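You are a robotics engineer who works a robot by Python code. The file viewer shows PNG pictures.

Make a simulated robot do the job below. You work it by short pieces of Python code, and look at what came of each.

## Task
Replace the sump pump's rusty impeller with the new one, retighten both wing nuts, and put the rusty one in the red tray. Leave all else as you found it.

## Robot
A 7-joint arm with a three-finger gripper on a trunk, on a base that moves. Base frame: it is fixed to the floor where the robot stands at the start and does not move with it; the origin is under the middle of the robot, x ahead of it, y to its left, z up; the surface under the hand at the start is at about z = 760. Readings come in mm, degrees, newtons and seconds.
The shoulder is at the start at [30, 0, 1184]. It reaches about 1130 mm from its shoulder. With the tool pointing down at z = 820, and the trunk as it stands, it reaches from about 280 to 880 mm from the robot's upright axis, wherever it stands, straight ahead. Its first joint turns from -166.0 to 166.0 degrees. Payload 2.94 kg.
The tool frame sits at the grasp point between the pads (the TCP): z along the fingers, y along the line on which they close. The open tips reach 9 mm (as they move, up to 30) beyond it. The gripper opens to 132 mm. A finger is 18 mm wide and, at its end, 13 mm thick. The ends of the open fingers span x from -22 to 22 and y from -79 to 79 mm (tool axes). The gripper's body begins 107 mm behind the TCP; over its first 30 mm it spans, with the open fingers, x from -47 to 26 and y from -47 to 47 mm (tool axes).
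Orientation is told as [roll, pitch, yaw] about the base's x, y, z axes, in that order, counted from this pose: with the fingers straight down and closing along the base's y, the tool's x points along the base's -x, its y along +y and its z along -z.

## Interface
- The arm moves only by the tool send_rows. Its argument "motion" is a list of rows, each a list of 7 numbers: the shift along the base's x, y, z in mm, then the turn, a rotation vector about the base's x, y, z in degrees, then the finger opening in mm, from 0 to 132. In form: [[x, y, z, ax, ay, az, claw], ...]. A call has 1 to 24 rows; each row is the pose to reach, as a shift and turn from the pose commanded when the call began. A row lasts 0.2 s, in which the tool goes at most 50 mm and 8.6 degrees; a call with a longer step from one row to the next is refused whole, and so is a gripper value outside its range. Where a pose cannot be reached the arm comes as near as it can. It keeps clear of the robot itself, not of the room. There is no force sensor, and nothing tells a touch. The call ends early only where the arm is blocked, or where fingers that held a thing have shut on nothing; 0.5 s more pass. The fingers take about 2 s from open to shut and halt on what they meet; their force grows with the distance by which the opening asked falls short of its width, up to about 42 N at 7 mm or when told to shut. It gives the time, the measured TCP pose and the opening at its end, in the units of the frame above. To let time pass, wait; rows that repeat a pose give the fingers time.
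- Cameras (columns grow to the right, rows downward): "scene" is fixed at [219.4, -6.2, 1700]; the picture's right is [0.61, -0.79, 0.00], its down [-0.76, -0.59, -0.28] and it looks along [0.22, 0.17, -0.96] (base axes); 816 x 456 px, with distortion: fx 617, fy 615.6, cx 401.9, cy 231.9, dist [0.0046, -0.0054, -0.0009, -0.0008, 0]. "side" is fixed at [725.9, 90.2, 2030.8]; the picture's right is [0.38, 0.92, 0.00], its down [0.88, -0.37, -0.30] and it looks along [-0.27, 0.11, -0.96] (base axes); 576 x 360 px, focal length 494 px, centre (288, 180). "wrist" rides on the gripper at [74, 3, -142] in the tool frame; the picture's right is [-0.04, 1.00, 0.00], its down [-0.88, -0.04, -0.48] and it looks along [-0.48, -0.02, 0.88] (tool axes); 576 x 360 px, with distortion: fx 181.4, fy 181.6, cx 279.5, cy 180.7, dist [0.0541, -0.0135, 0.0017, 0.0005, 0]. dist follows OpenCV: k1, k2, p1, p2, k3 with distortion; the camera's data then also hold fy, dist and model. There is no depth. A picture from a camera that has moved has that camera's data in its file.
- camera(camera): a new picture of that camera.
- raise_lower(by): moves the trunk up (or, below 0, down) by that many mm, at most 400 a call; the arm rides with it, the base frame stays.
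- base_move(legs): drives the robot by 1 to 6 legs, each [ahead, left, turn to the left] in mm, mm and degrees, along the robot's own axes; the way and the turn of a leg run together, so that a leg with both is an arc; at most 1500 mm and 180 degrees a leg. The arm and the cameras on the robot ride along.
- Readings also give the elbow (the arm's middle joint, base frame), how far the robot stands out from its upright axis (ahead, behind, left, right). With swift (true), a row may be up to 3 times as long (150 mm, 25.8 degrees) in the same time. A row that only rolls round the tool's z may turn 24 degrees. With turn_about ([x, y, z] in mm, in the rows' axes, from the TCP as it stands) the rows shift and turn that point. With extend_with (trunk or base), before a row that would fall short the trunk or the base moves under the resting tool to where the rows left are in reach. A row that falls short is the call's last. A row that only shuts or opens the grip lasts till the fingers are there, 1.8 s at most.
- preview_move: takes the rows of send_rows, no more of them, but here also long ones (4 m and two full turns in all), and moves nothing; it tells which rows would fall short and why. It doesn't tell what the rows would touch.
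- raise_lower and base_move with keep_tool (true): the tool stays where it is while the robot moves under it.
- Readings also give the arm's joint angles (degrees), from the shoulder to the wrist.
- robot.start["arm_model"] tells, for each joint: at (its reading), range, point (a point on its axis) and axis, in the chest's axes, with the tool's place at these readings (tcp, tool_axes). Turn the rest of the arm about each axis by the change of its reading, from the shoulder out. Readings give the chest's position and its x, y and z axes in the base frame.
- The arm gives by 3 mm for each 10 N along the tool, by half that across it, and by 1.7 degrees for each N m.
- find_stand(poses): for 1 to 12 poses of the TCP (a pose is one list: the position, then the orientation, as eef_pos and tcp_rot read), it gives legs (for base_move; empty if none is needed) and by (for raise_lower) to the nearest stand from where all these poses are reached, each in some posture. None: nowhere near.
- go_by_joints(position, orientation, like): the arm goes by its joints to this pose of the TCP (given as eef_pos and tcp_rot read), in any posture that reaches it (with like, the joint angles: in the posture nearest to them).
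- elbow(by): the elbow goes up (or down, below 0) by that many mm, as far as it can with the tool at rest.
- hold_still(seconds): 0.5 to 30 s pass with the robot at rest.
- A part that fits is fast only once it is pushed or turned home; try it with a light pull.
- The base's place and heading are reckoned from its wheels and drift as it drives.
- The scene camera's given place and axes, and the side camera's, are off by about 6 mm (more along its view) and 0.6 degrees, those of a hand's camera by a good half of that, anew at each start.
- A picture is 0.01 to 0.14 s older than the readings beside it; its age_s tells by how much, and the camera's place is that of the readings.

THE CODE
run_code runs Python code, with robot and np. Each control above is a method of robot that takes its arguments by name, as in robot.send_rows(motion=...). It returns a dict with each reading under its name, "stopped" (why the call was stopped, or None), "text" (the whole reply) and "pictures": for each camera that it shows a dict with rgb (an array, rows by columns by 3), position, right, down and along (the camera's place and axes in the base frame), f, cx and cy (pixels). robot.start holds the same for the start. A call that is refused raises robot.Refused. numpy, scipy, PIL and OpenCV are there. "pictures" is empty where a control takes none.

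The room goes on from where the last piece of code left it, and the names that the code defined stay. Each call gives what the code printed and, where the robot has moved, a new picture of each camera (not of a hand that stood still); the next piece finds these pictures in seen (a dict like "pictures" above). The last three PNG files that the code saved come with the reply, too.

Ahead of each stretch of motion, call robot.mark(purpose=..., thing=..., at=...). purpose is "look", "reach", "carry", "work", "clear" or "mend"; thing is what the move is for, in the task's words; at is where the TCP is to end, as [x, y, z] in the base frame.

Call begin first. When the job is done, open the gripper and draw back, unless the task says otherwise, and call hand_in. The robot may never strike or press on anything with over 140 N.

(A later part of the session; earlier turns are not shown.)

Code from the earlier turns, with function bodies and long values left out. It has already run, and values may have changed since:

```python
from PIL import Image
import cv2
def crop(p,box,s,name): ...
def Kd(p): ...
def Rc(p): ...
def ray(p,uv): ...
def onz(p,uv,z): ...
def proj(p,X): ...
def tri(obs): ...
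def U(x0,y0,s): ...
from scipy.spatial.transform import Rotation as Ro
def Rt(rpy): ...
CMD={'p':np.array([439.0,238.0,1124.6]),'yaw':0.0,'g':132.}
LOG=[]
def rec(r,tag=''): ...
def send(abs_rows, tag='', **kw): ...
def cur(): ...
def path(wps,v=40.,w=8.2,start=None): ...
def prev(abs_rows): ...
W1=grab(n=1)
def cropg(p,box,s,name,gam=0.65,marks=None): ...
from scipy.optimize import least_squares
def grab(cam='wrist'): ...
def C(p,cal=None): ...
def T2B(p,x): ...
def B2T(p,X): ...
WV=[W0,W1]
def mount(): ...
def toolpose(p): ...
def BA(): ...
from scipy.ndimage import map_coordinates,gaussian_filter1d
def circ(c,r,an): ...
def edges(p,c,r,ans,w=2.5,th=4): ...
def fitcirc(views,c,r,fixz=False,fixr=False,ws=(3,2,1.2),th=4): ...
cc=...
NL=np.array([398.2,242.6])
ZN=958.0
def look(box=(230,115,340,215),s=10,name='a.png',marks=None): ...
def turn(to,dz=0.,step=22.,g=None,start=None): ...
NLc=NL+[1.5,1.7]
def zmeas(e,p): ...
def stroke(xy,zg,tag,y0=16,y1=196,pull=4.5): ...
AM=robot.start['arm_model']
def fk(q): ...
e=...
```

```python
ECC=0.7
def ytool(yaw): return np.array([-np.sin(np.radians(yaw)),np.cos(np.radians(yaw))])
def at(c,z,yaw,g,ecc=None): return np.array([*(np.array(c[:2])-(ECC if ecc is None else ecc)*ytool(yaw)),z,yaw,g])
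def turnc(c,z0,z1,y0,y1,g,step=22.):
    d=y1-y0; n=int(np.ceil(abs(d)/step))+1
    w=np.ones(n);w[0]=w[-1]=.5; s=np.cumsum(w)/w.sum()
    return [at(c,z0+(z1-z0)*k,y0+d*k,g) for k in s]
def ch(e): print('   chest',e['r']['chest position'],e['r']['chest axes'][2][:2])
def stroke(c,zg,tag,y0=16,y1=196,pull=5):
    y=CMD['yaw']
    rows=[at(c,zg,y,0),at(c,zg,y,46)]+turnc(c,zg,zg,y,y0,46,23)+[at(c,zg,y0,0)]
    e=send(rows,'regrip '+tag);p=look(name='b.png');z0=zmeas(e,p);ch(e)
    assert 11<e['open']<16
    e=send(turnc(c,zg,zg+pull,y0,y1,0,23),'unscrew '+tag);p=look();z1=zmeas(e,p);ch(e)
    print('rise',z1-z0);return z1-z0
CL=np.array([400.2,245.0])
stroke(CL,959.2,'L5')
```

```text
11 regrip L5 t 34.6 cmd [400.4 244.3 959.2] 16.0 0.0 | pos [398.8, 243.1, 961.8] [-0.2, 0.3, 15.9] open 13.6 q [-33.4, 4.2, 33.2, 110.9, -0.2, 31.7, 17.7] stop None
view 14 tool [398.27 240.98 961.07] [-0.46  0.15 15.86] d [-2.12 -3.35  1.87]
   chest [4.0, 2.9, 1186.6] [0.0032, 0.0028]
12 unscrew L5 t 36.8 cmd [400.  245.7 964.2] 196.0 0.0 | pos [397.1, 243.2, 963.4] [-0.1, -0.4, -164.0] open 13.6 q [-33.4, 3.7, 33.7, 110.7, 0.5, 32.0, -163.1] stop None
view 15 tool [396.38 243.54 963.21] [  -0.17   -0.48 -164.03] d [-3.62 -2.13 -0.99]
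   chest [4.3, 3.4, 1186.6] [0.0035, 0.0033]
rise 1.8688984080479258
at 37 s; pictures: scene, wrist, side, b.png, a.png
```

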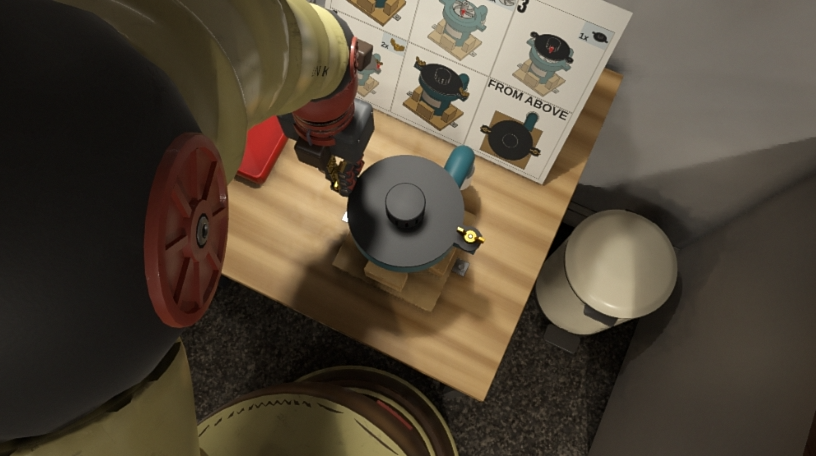

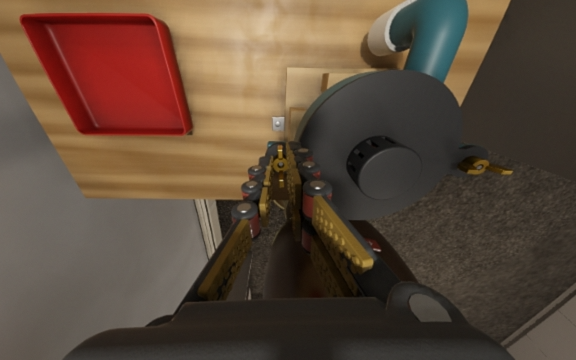

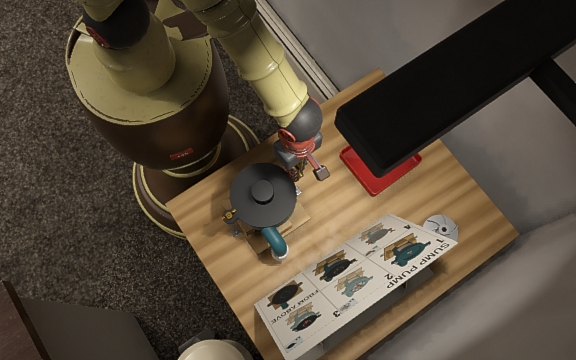

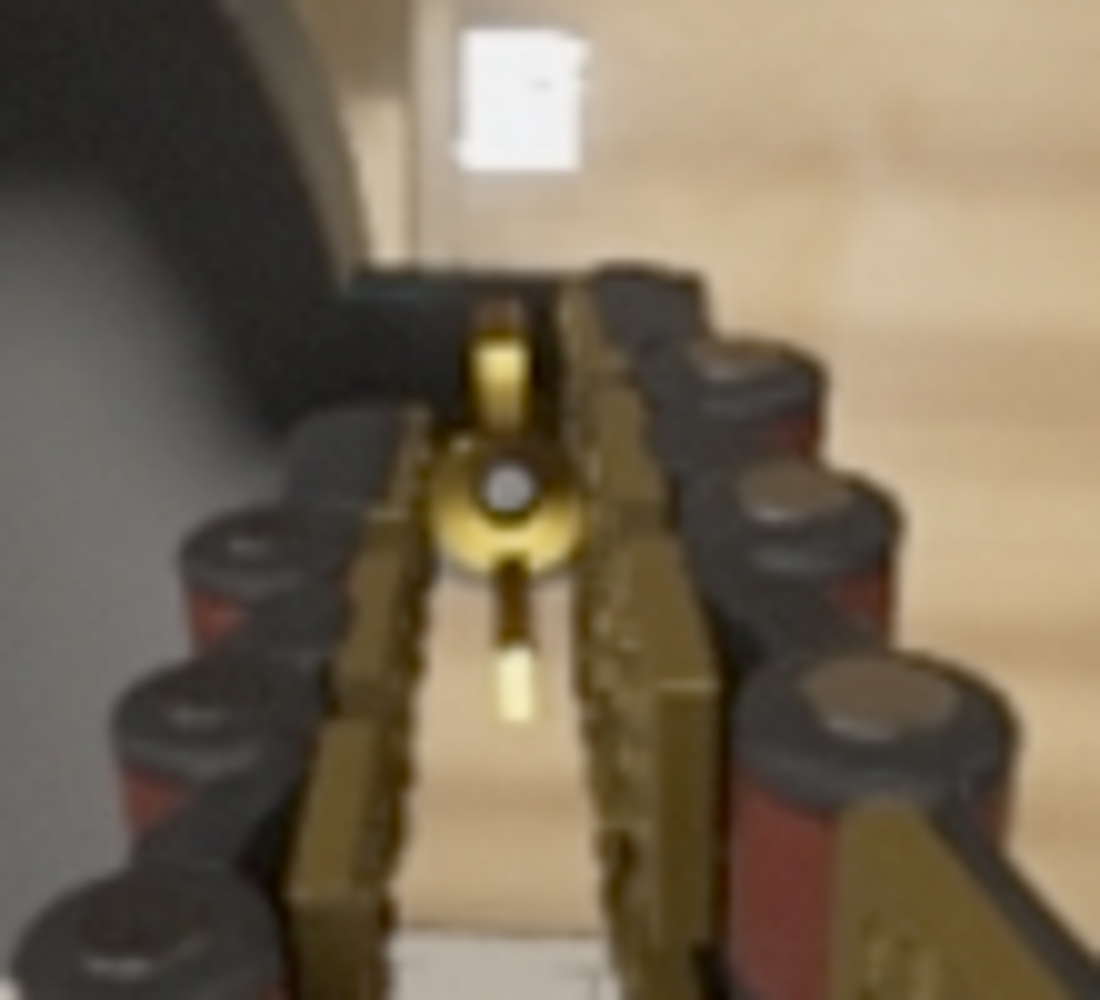

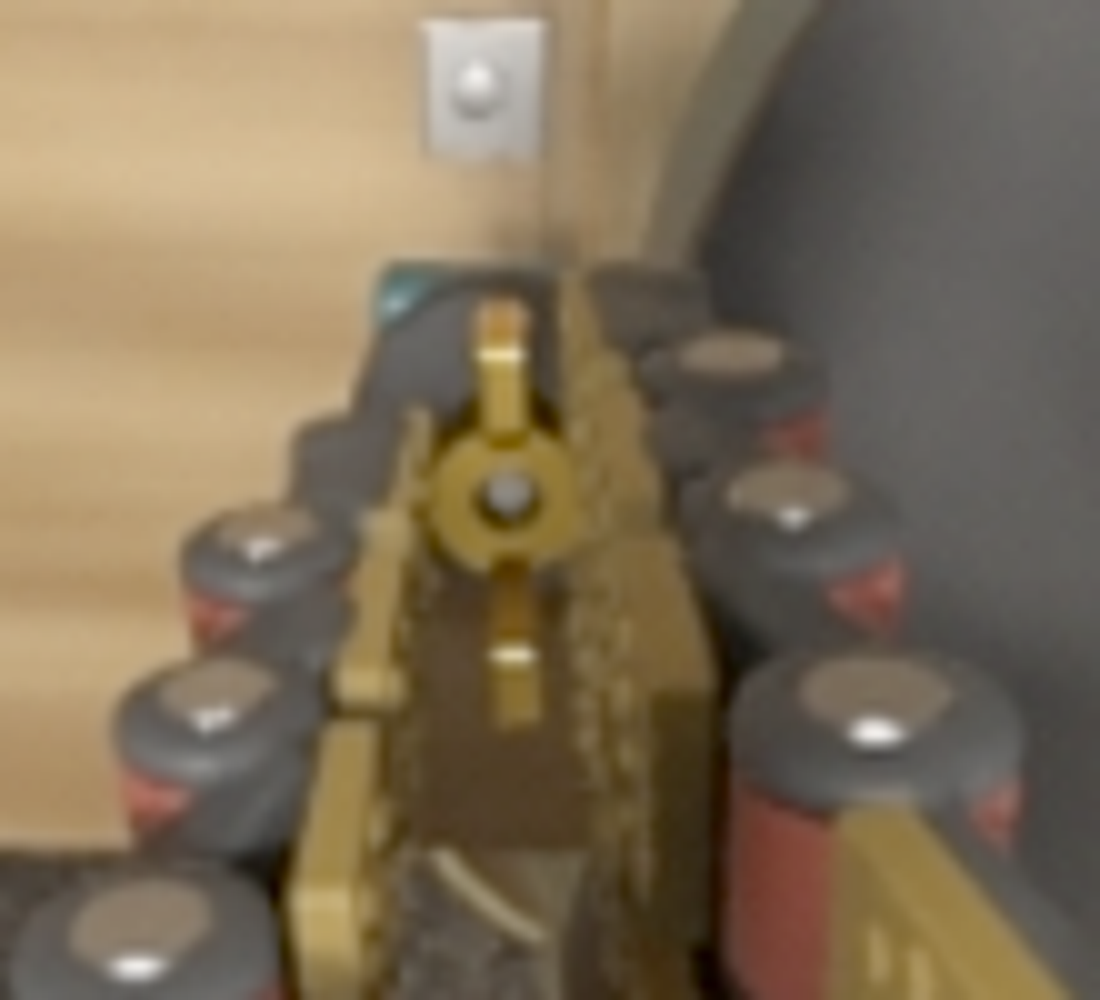

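```python
uu=np.array([np.cos(np.radians(12)),np.sin(np.radians(12)),0]);vv=np.array([-uu[1],uu[0],0])
def rays_all(q,uv):
    K,d=Kd(q)
    n=cv2.undistortPointsIter(uv.reshape(-1,1,2).astype(float),K,d,None,None,(3,100,1e-9))[:,0]
    return np.array(q['position']),np.c_[n,np.ones(len(n))]@Rc(q)
def relpose(p0,p1,cover=True):
    q=C(p0);g0=cv2.cvtColor(p0['rgb'],cv2.COLOR_RGB2GRAY).astype(float);g1=cv2.cvtColor(p1['rgb'],cv2.COLOR_RGB2GRAY).astype(float)
    bp=lambda g,s:cv2.GaussianBlur(np.log(g+20),(0,0),s)-cv2.GaussianBlur(np.log(g+20),(0,0),3*s)
    yy,xx=np.mgrid[4:290,4:572];uv=np.c_[xx.ravel(),yy.ravel()]
    m=np.zeros((360,576),np.uint8);cv2.fillPoly(m,[np.array([[258,138],[315,132],[345,185],[410,275],[460,275],[490,360],[120,360],[225,195]])],1)
    uv=uv[m[uv[:,1],uv[:,0]]==0];o,d=rays_all(q,uv)
    on=lambda z:o+d*((z-o[2])/d[:,2])[:,None]
    Y=on(760);u=Y@uu;v=Y@vv;ok=(u>268)&(u<625)&(v>130)&(v<570)&(d[:,2]<0)
    Yc=on(925);ic=np.linalg.norm(Yc[:,:2]-cc[:2],axis=1)<80;Y[ic]=Yc[ic]
    Yk=on(957);ik=np.linalg.norm(Yk[:,:2]-cc[:2],axis=1)<27;Y[ik]=Yk[ik]
    ok=(ok|ic)&(d[:,2]<0);x=np.zeros(6)
    for s in (3,1.0):
        a,b=bp(g0,s),bp(g1,s);gr=np.hypot(*np.gradient(a))[uv[:,1],uv[:,0]]
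        k=ok&(gr>np.percentile(gr[ok],80));Yk=Y[k];ref=a[uv[k,1],uv[k,0]];t0,R0_=toolpose(p0)
        def res(x):
            Yn=(Yk-t0-x[:3])@Ro.from_rotvec(x[3:],degrees=True).as_matrix()+t0
            w=proj(q,Yn);return map_coordinates(b,[w[:,1],w[:,0]],order=1,mode='nearest')-ref
        x=least_squares(res,x,loss='soft_l1',f_scale=.02,diff_step=None).x
    return x
for i in (5,8,11,13,15): print(i,relpose(WV[3],WV[i]).round(2))
for i in (12,14): print(i,relpose(WV[6],WV[i]).round(2))
Image.fromarray(np.hstack([cropg(WV[i],(268,140,294,192),10,None) for i in (3,8,11,13,15)])).save('a.png')
```

```text
5 [-0.05  0.02 -0.03 -0.02 -0.02  0.25]
8 [ 0.81  0.1   2.16  0.27 -0.18  0.03]
11 [ 0.34  0.1   1.14 -0.15  0.38  0.43]
13 [0.57 0.1  1.57 0.02 0.15 0.13]
15 [-0.15 -0.05  2.63 -0.29  0.38  0.23]
12 [ 1.31  0.24 -0.46  0.01  0.3  -0.08]
14 [ 2.33  0.75  0.59 -0.27  0.35 -0.12]
at 37 s; pictures: a.png
```

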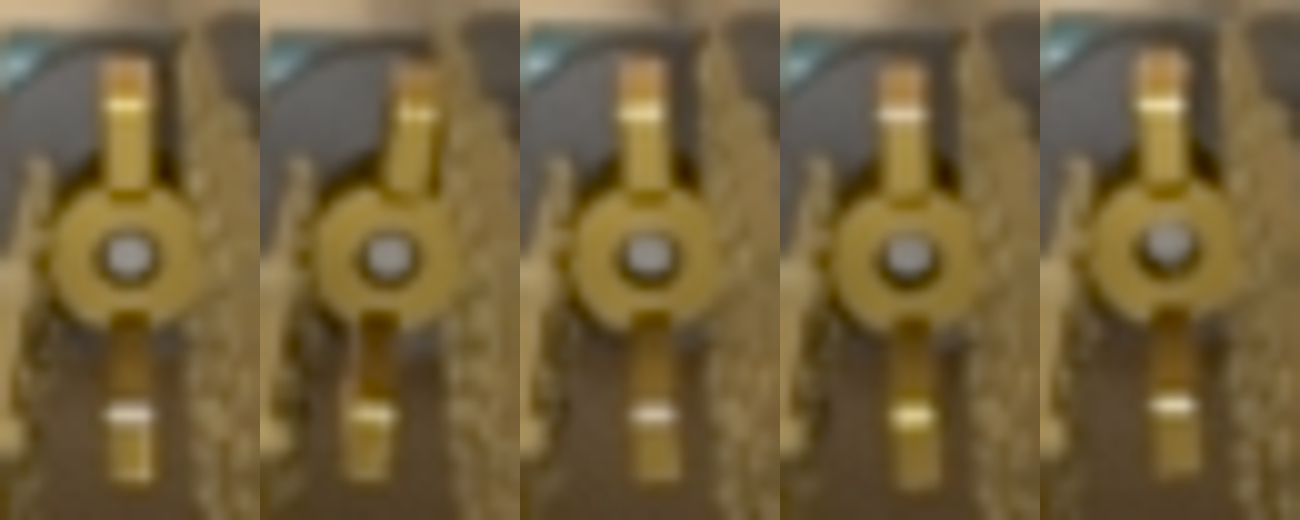

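```python
CL=np.array([400.0,245.0])
stroke(CL,959.6,'L6',pull=6.5)
```

```text
13 regrip L6 t 41.2 cmd [400.2 244.3 959.6] 16.0 0.0 | pos [398.8, 244.2, 961.4] [-0.4, 0.3, 15.9] open 13.6 q [-33.5, 3.6, 34.4, 110.0, -0.4, 32.0, 17.9] stop None
view 16 tool [399.02 242.5  961.39] [-0.32  0.32 15.9 ] d [-1.17 -1.83  1.79]
   chest [4.6, 3.3, 1186.5] [0.0033, 0.0024]
14 unscrew L6 t 43.5 cmd [399.8 245.7 966.1] 196.0 0.0 | pos [396.2, 244.0, 962.4] [0.2, -0.2, -163.8] open 13.6 q [-33.5, 2.9, 34.8, 110.3, 0.1, 32.0, -162.7] stop None
view 17 tool [396.82 244.06 962.23] [   0.04   -0.19 -163.95] d [-2.99 -1.61 -3.87]
   chest [4.1, 3.7, 1186.0] [0.0039, 0.0038]
rise 0.9240741753930024
at 43 s; pictures: scene, wrist, side, b.png, a.png
```

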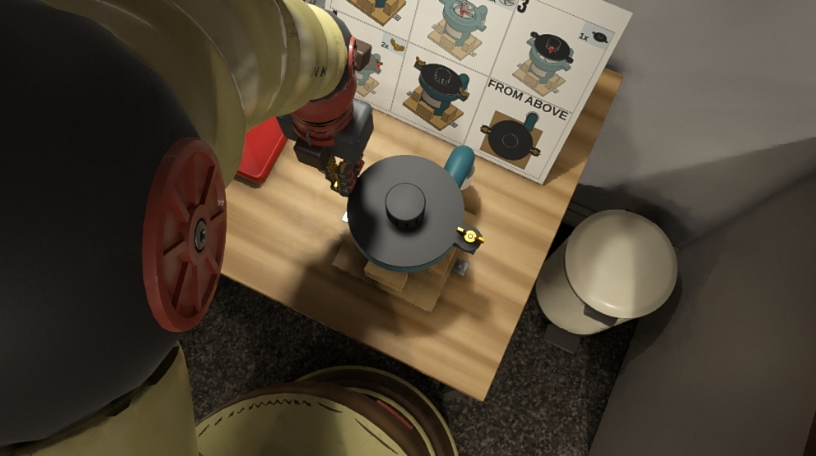

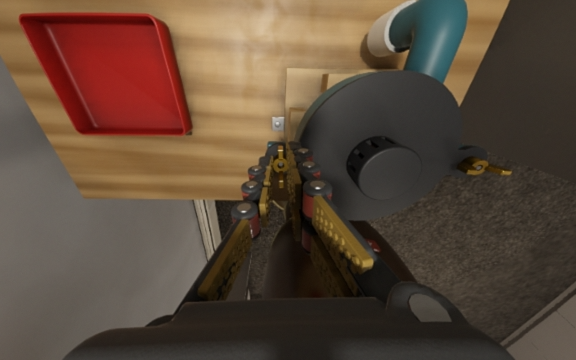

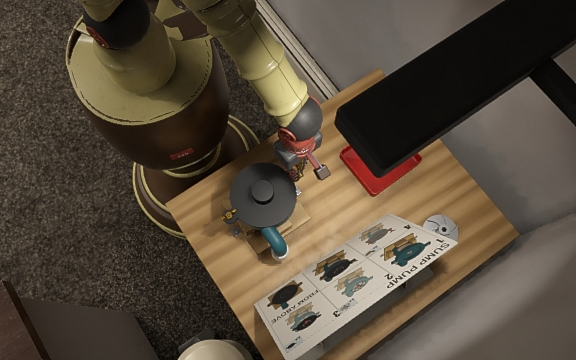

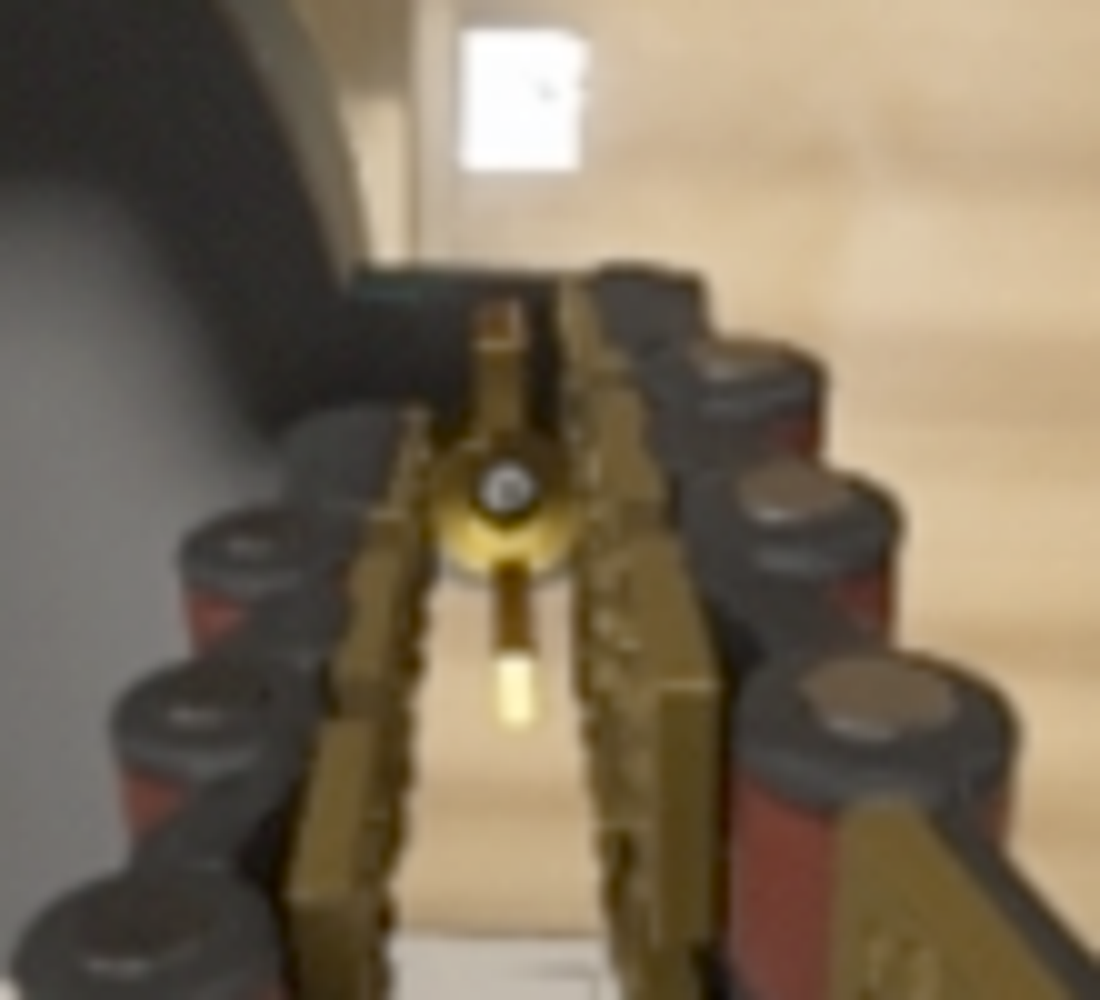

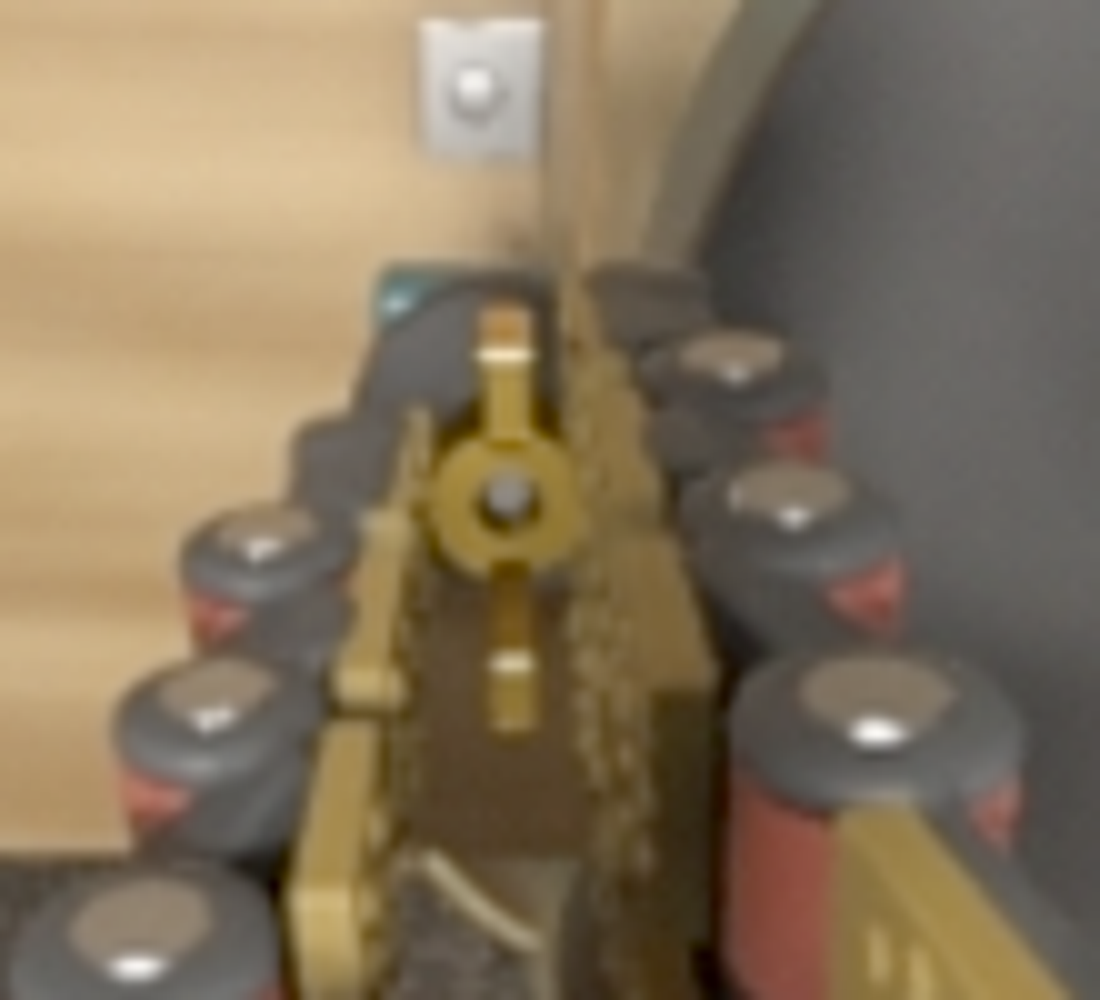

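```python
CL=np.array([399.5,244.7]);nL=6
for k in range(3):
    nL+=1
    if stroke(CL,959.6+0.55*(nL-6),'L%d'%nL,pull=6)>2.5: break
```

```text
15 regrip L7 t 48.1 cmd [399.7 244.  960.2] 16.0 0.0 | pos [397.4, 242.7, 963.3] [0.0, -0.1, 15.9] open 13.2 q [-33.4, 3.7, 33.7, 110.8, 0.0, 31.5, 17.5] stop None
view 18 tool [398.29 242.01 962.26] [-0.18 -0.01 15.9 ] d [-1.4  -2.02  2.11]
   chest [4.2, 3.9, 1186.0] [0.0031, 0.0027]
16 unscrew L7 t 50.6 cmd [399.3 245.4 966.2] 196.0 0.0 | pos [396.8, 243.8, 962.8] [0.1, -0.2, -164.0] open 13.2 q [-33.5, 4.0, 32.9, 111.4, 0.1, 31.7, -162.7] stop None
view 19 tool [397.76 243.04 962.29] [   0.05   -0.18 -163.87] d [-1.54 -2.33 -3.86]
   chest [5.6, 4.8, 1186.8] [0.0041, 0.0039]
rise -0.23572487624903715
17 regrip L8 t 55.2 cmd [399.7 244.  960.7] 16.0 0.0 | pos [398.0, 242.5, 964.3] [-0.1, 0.2, 15.7] open 13.2 q [-33.4, 3.8, 33.4, 110.8, 0.0, 31.9, 17.6] stop None
view 20 tool [398.71 243.05 963.08] [-0.14  0.35 15.84] d [-0.98 -0.98  2.38]
   chest [4.3, 2.8, 1186.1] [0.0032, 0.0026]
18 unscrew L8 t 57.4 cmd [399.3 245.4 966.7] 196.0 0.0 | pos [398.7, 245.0, 969.2] [-0.1, -0.4, -164.0] open 13.2 q [-33.5, 3.2, 33.6, 110.5, 0.2, 32.7, -162.7] stop None
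view 21 tool [396.9  243.58 968.47] [  -0.11   -0.33 -164.05] d [-2.4  -1.79  1.77]
   chest [4.2, 2.9, 1186.1] [0.0031, 0.0027]
rise 5.144932485883942
at 57 s; pictures: scene, wrist, side, b.png, a.png
```

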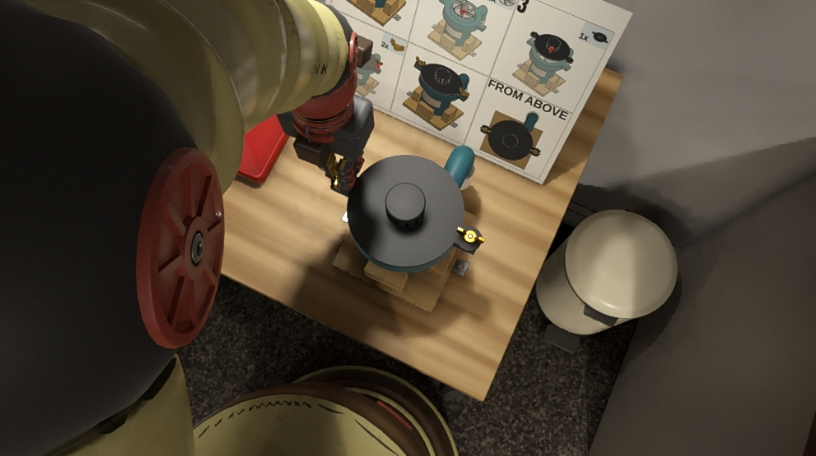

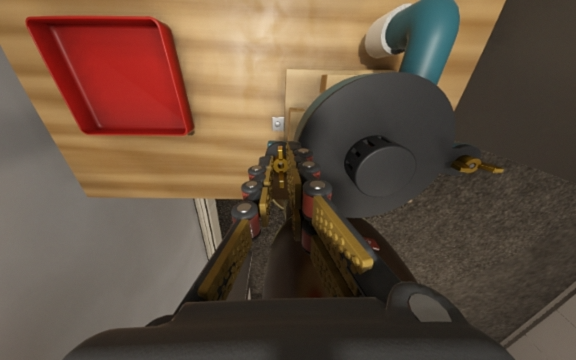

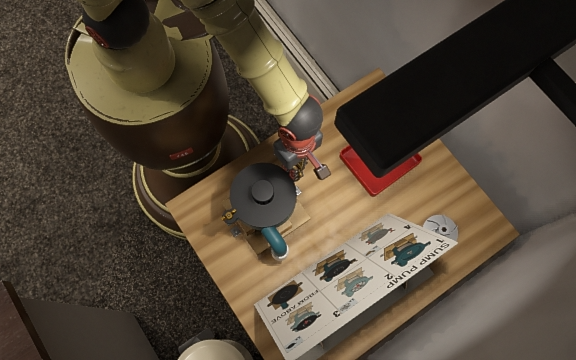

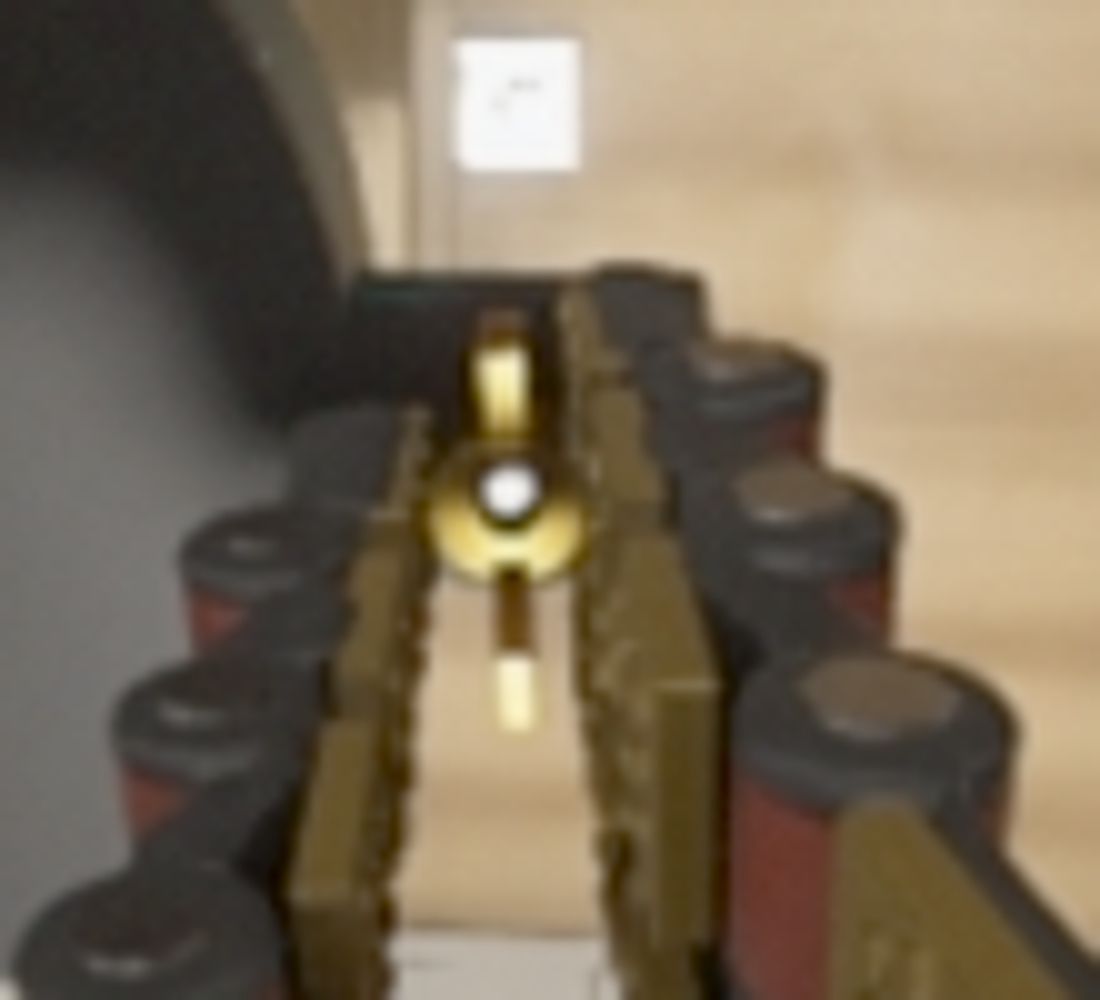

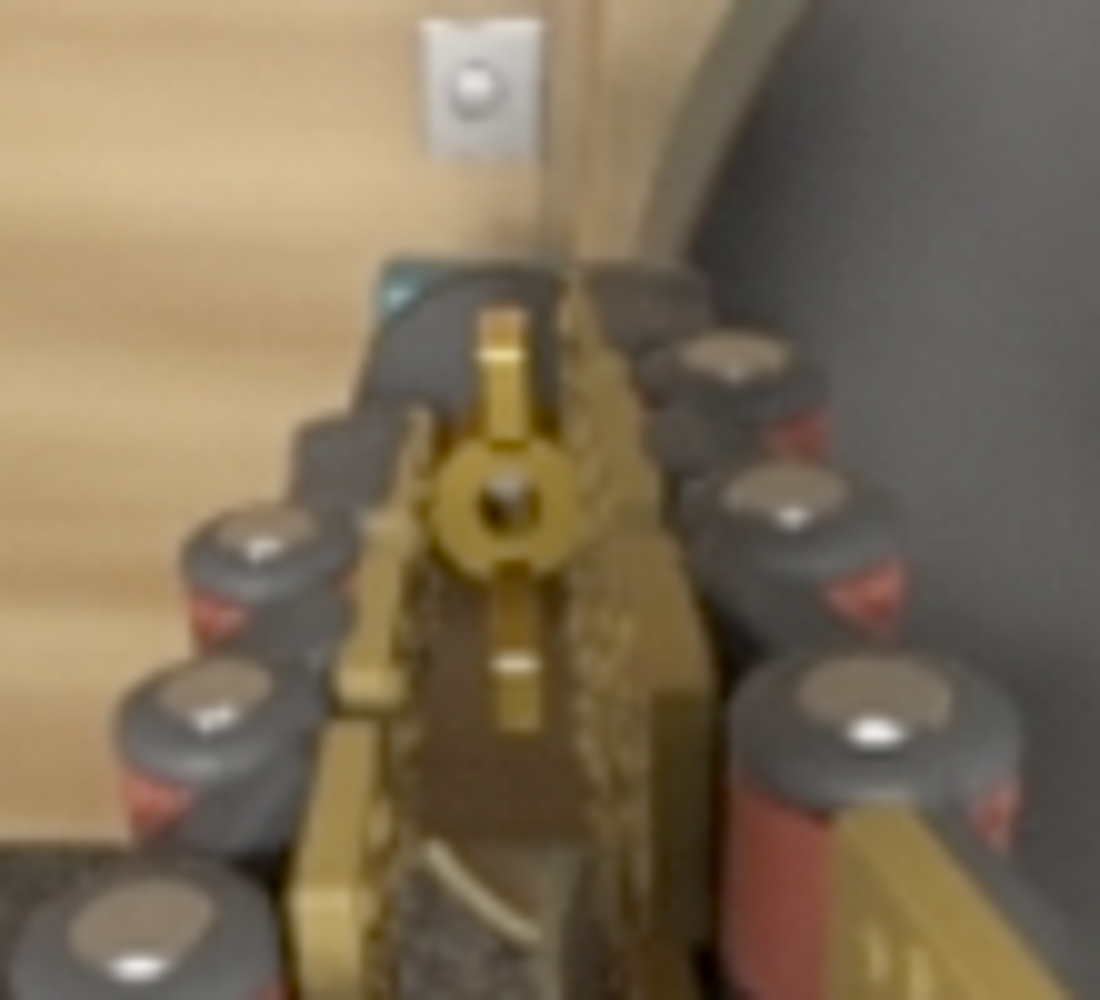

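```python
def UV(u,v): return (u*uu+v*vv)[:2]
def flow(wps,rad=35,vmax=46,v0=10,v1=6,acc=16,wmax=8.3,start=None):
    # smooth path through [x,y,z,yaw,g] corners, rounded, with a speed ramp
    a=cur() if start is None else np.array(start,float)
    Q=[a]+[np.array(w,float) for w in wps];pts_=[Q[0]]
    L=lambda d:max(np.linalg.norm(d[:3]),1e-6)
    rads=rad if hasattr(rad,'__len__') else [rad]*len(Q)
    for i in range(1,len(Q)-1):
        d0,d1=Q[i]-Q[i-1],Q[i+1]-Q[i];r=rads[i-1]
        A=Q[i]-d0*min(.5,r/L(d0));B=Q[i]+d1*min(.5,r/L(d1))
        s0=pts_[-1]
        pts_+=[s0+(A-s0)*t for t in np.linspace(0,1,100)[1:]]
        pts_+=[(1-t)**2*A+2*t*(1-t)*Q[i]+t*t*B for t in np.linspace(0,1,50)[1:]]
    s0=pts_[-1];pts_+=[s0+(Q[-1]-s0)*t for t in np.linspace(0,1,100)[1:]]
    Pp=np.array(pts_);d=np.diff(Pp,axis=0);ds=np.linalg.norm(d[:,:3],axis=1);s=np.cumsum(ds)-ds/2
    v=np.minimum(vmax,np.minimum(np.sqrt(v0**2+2*acc*np.maximum(0,s-v0)),np.sqrt(v1**2+2*acc*np.maximum(0,ds.sum()-s-v1))))
    t=np.r_[0,np.cumsum(np.maximum(ds/v,abs(d[:,3])/wmax)+1e-9)];n=int(np.ceil(t[-1]))
    return [np.array([np.interp(t[-1]*(i+1)/n,t,Pp[:,k]) for k in range(5)]) for i in range(n)]
REF_L=WV[21]
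PL=UV(560,260)+[2,2];PR=UV(560,200)+[2,2]
rows=flow([[*CMD['p'][:2],1000,196,0],[*PL,975,192,0],[*PL,792,192,0]],rad=[16,50],v0=7,v1=5)
print(np.array(rows).round(1))
robot.mark(purpose='carry',thing='left wing nut',at=[*PL,794])
e=send(rows,'set L');ch(e);p=look()
```

```text
[[399.3 245.4 973.5 196.    0. ]
 [399.4 245.5 987.3 196.    0. ]
 [413.3 263.8 996.4 195.4   0. ]
 [438.5 297.2 989.8 194.4   0. ]
 [465.1 332.4 982.9 193.3   0. ]
 [488.7 363.5 963.6 192.3   0. ]
 [495.7 372.7 921.5 192.    0. ]
 [495.7 372.7 876.8 192.    0. ]
 [495.7 372.7 835.7 192.    0. ]
 [495.7 372.7 808.7 192.    0. ]
 [495.7 372.7 796.9 192.    0. ]
 [495.7 372.7 792.  192.    0. ]]
19 set L t 58.9 cmd [495.7 372.7 792. ] 192.0 0.0 | pos [449.1, 313.2, 989.8] [0.2, -0.2, -166.2] open 0.0 q [-36.7, 11.2, 29.5, 99.1, -0.1, 40.4, -157.0] stop stopped in row 5: the held thing left the tool; the commanded pose is now the measured one
time_s: 58.9
eef_pos: [449.1, 313.2, 989.8]
tcp_rot: [0.2, -0.2, -166.2]
opening: 0.0
joint angles: [-36.7, 11.2, 29.5, 99.1, -0.1, 40.4, -157.0]
elbow: [206.2, 132.5, 1549.0]
joints allow a turn about the tool's z of: [330.0, -10.0]
trunk travel left (down, up): [-251.0, 289.0]
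robot x, y, heading: [1.0, -1.8, -0.3]
stands out: [544.0, 270.0, 378.0, 270.0]
chest position: [3.8, 2.6, 1186.2]
chest axes: [[1.0, 0.0, -0.0028], [0.0, 1.0, -0.0024], [0.0028, 0.0024, 1.0]]
stopped in row 5: the held thing left the tool; the commanded pose is now the measured one
   chest [3.8, 2.6, 1186.2] [0.0028, 0.0024]
view 22 tool [450.   311.97 989.76] [   0.14   -0.25 -166.24] d [-45.71 -60.78 197.76]
at 59 s; pictures: scene, wrist, side, a.png
```

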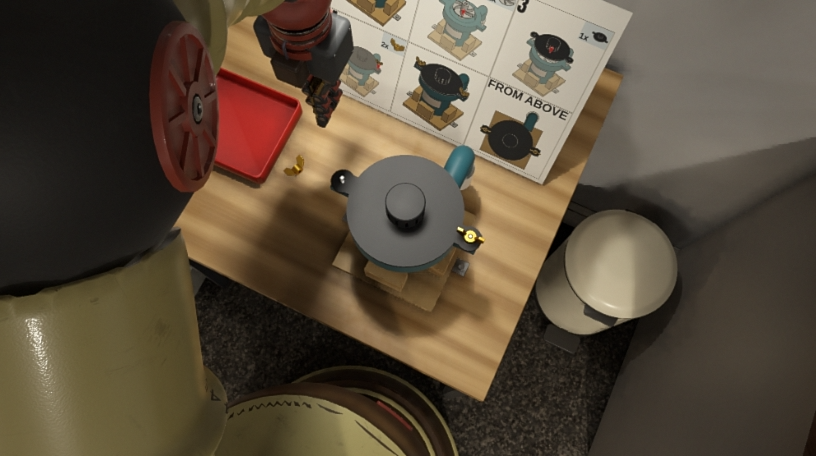

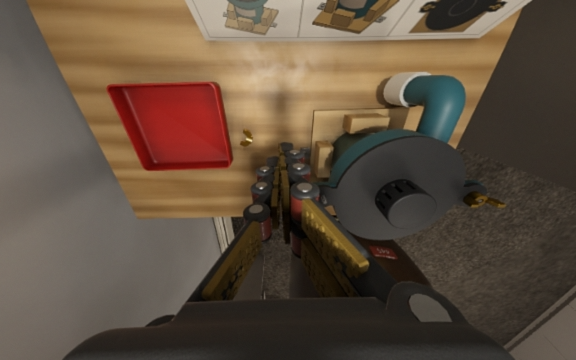

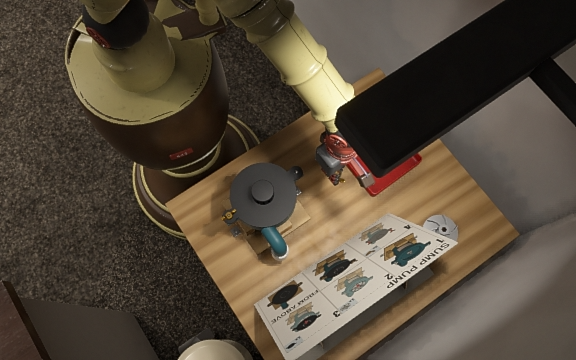

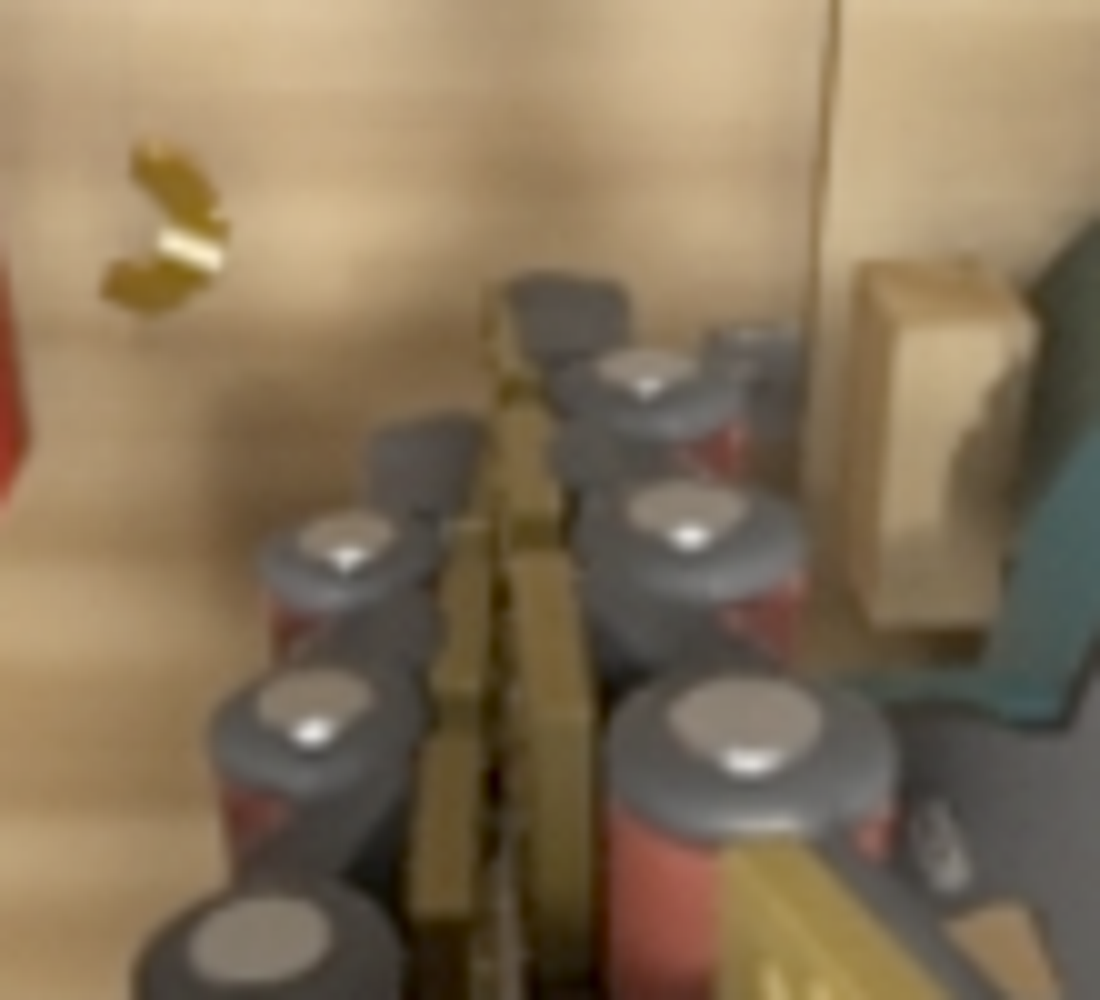

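```python
CMD['p']=np.array([449.5,312.6,989.8]);CMD['yaw']=193.8;CMD['g']=0
Wd=look(box=(225,118,270,160),s=22);Sd=grab('scene');Dd=grab('side')
cropg(Sd,(270,140,370,210),13,'b.png')
cropg(W1,(440,60,485,110),20,'c.png',gam=1)
print(tri([(C(Wd),(248.7,139.5)),(C(Sd),(297,170))]))
```

```text
view 23 tool [449.96 312.02 989.76] [   0.15   -0.24 -166.24] d [ 0.46 -0.58 -0.04]
(array([403.7, 363.1, 764.2]), [0.8, 0.8])
at 59 s; pictures: a.png, b.png, c.png
```

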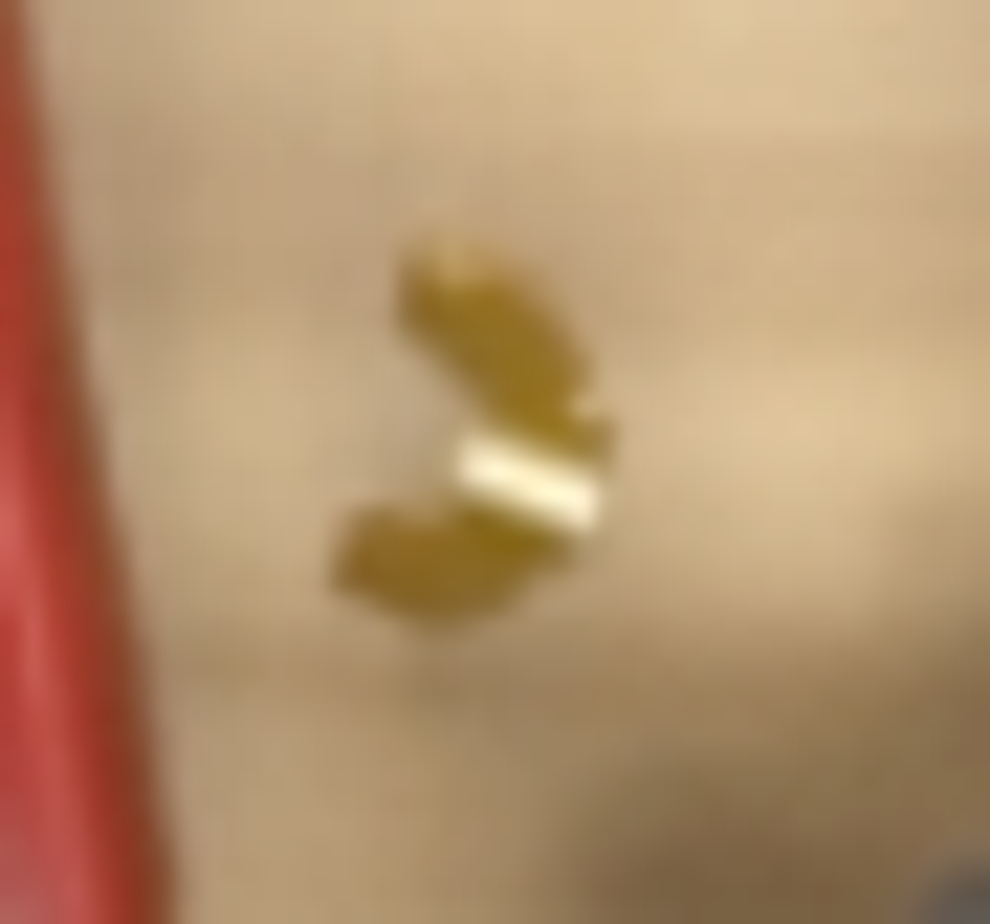

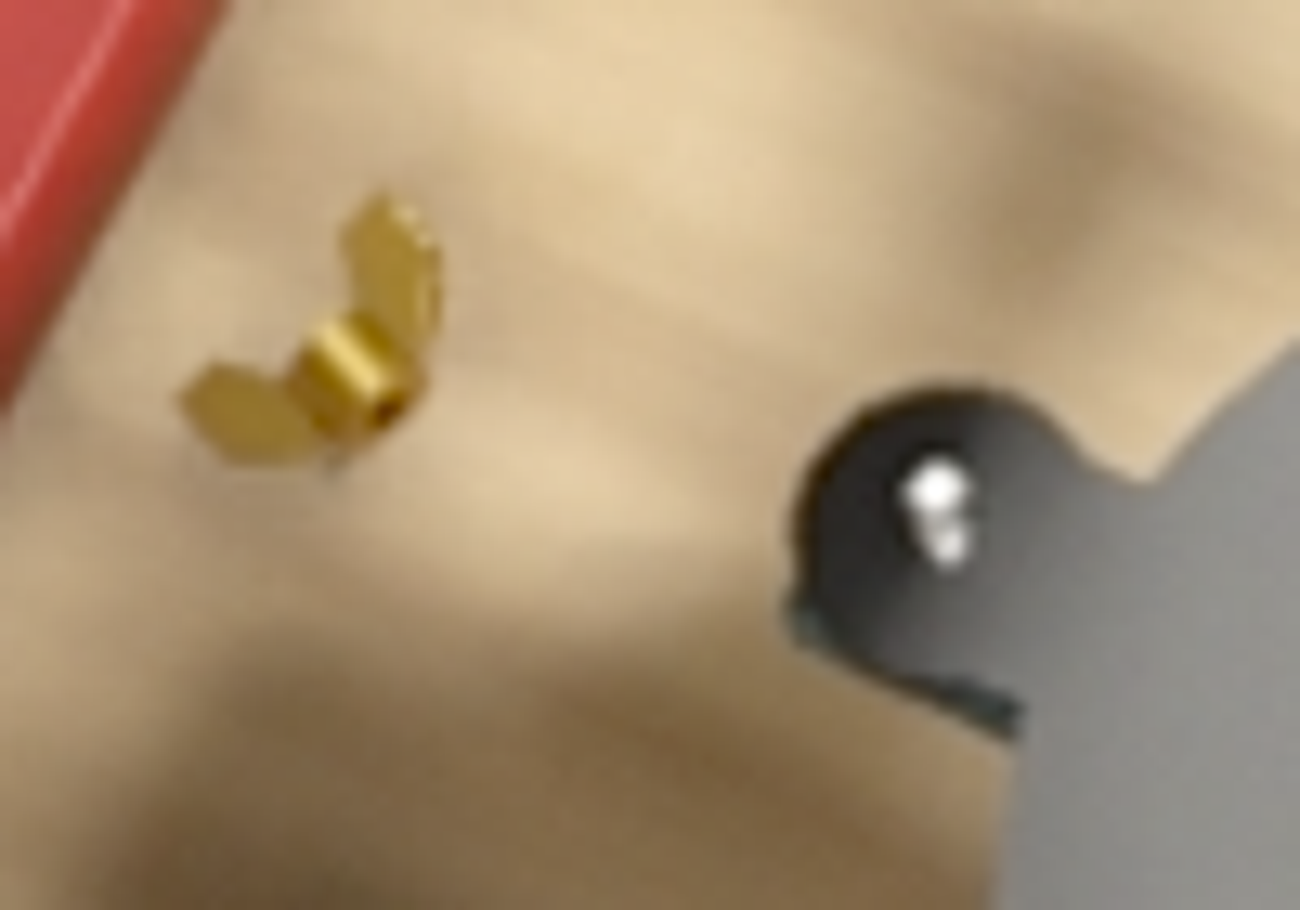

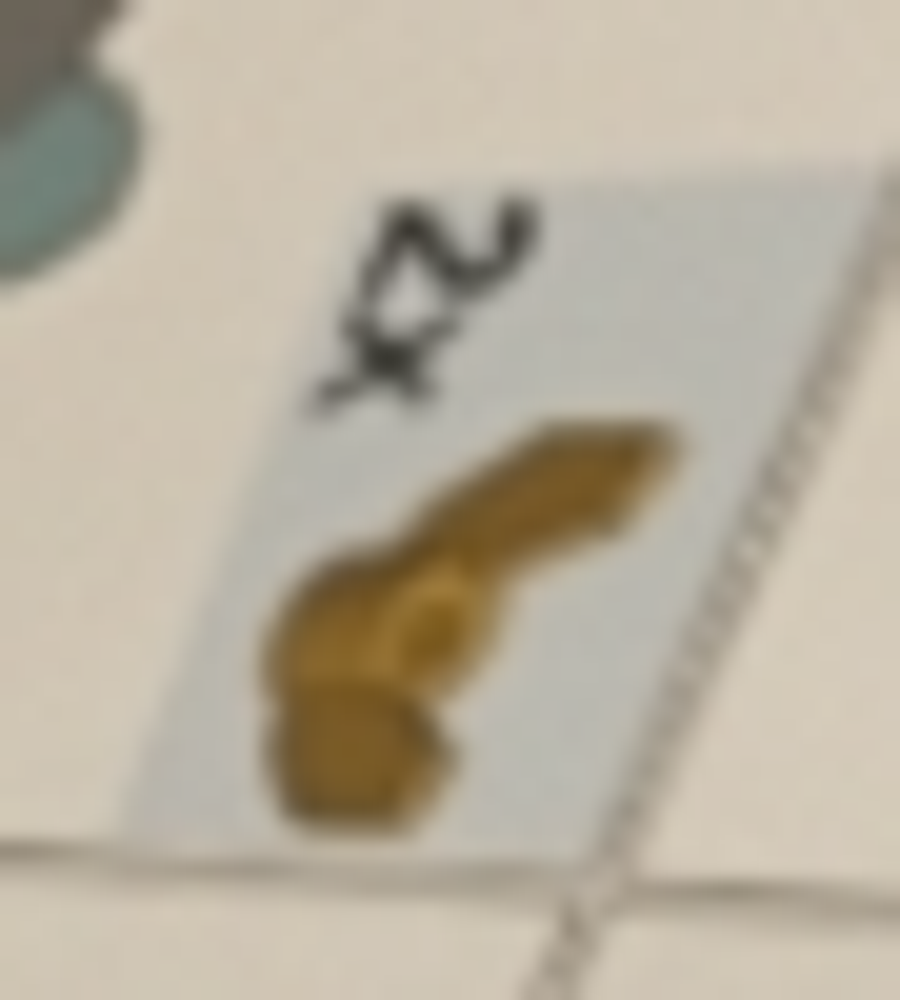

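```python
wd=U(225,118,22);sdd=U(270,140,13)
print('stud top',tri([(C(Wd),U(230,115,10)(950,872)),(C(Sd),sdd(937,488))]))
for n,a,b in [('tipA',(432,235),(385,193)),('tipB',(332,582),(178,402)),('inA',(397,300),(340,240)),('inB',(360,510),(218,362)),('lowB',(445,635),(235,465)),('lowA',(535,275),(440,250))]:
    print(n,tri([(C(Wd),wd(*a)),(C(Sd),sdd(*b))]),onz(C(Sd),sdd(*b),768).round(1),onz(C(Wd),wd(*a),768).round(1))
print('hole',onz(C(Sd),sdd(388,410),767.5))
def ortho(p,c,z,half,s,gam=.7):
    g=(np.arange(int(2*half*s))+.5)/s-half;gx,gy=np.meshgrid(g,g)
    Y=np.c_[c[0]+gx.ravel(),c[1]-gy.ravel(),np.full(gx.size,z)];w=proj(C(p),Y).astype(np.float32).reshape(*gx.shape,2)
    im=cv2.remap((255*(p['rgb']/255.)**gam).astype(np.uint8),w[...,0],w[...,1],cv2.INTER_CUBIC)
    for x in range(int(np.ceil((c[0]-half)/10))*10,int(c[0]+half),10):
        for y in range(int(np.ceil((c[1]-half)/10))*10,int(c[1]+half),10):
            cv2.circle(im,(int((x-c[0]+half)*s),int((c[1]+half-y)*s)),1,(0,0,255),-1)
    return im
Image.fromarray(np.hstack([ortho(p,(400,370),768,40,8) for p in (Sd,Wd)])).save('a.png')
Image.fromarray(np.vstack([np.hstack([ortho(p,(420,400),z,90,2.6) for p in (Sd,Wd,WV[9])]) for z in (776,784)])).save('b.png')
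def fkR(q):
    R=np.eye(3);t=np.zeros(3);J=[]
    for a0,a,pt,ax in zip(AM['at'],q,AM['point'],AM['axis']):
        ax=np.array(ax)/np.linalg.norm(ax);Ri=Ro.from_rotvec(ax*(a-a0),degrees=True).as_matrix();pt=np.array(pt)
        J.append(R@pt+t+[6,5,1183]);t=t+R@(pt-Ri@pt);R=R@Ri
    return R@np.array(AM['tcp'])+t+[6,5,1183],R@np.array(AM['tool_axes']).T,np.array(J)
def ik(p,rpy,q0):
    Rg=Rt(rpy)
    def f(q):
        a,b,_=fkR(q);return np.r_[a-p,Ro.from_matrix(b@Rg.T).as_rotvec(degrees=True)*5,(q-q0)*.02]
    return least_squares(f,q0).x
q=ik(np.array([406,380,791]),[0,0,-98],np.array([-43,30,30,90,0,30,140.]));print(q.round())
for name,tgt,yw in [('+u',UV(545,258),-168),('+v',UV(345,450),-78),('60',UV(545,258),-130)]:
    qq=q.copy();print(name)
    for s in np.linspace(0,1,41)[1:]:
        qq=ik(np.array([406,380,810])*(1-s)+s*np.r_[tgt,800],[0,70*s,-98+(yw+98)*s],qq)
        if round(s*40)%8==0: print(qq.round())
```

```text
stud top (array([398.2, 243.3, 935.1]), [0.1, 0.1])
tipA (array([425.4, 374.1, 771.7]), [0.3, 0.3]) [426.1 375.9 768. ] [424.6 374.3 768. ]
tipB (array([390. , 380.7, 762.1]), [0.4, 0.4]) [389. 378. 768.] [391.9 380.2 768. ]
inA (array([418.1, 376.8, 766.6]), [0.1, 0.1]) [417.9 376.2 768. ] [418.4 376.8 768. ]
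inB (array([397.2, 379.3, 763. ]), [0.3, 0.3]) [396.1 377.5 768. ] [399.1 378.3 768. ]
lowB (array([387.6, 369.5, 763.3]), [0.8, 0.8]) [387.  366.9 768. ] [388.9 369.6 768. ]
lowA (array([423.8, 364.7, 770.6]), [0.3, 0.3]) [424.5 365.5 768. ] [423.  365.2 768. ]
hole [404.29037694 356.88718524 767.5       ]
[-45.  32.  34.  92.   0.  22. 143.]
+u
[-41.  18.  52.  89.  36.  11. 118.]
[-39. -11.  98.  64.  65.   7. 102.]
[-42. -39. 138.  40.  77.  -2. 105.]
[-49. -39. 161.  12.  71. -20. 124.]
[-57.  -1. 144.   1.  63. -48. 147.]
+v
[-45.  16.  54.  88.  40.  14. 101.]
[-45.  -5.  90.  68.  70.  21.  69.]
[-44. -16. 111.  55.  90.  31.  49.]
[-44. -14. 122.  43. 103.  44.  35.]
[-45.  -0. 125.  30. 112.  58.  25.]
60
[-40.  18.  52.  88.  38.  13. 108.]
[-35.  -6.  92.  65.  70.  16.  80.]
[-32. -25. 124.  45.  94.  20.  62.]
[-30. -36. 150.  25. 118.  24.  44.]
[-31. -14. 153.   5. 150.  38.  18.]
at 59 s; pictures: a.png, b.png
```

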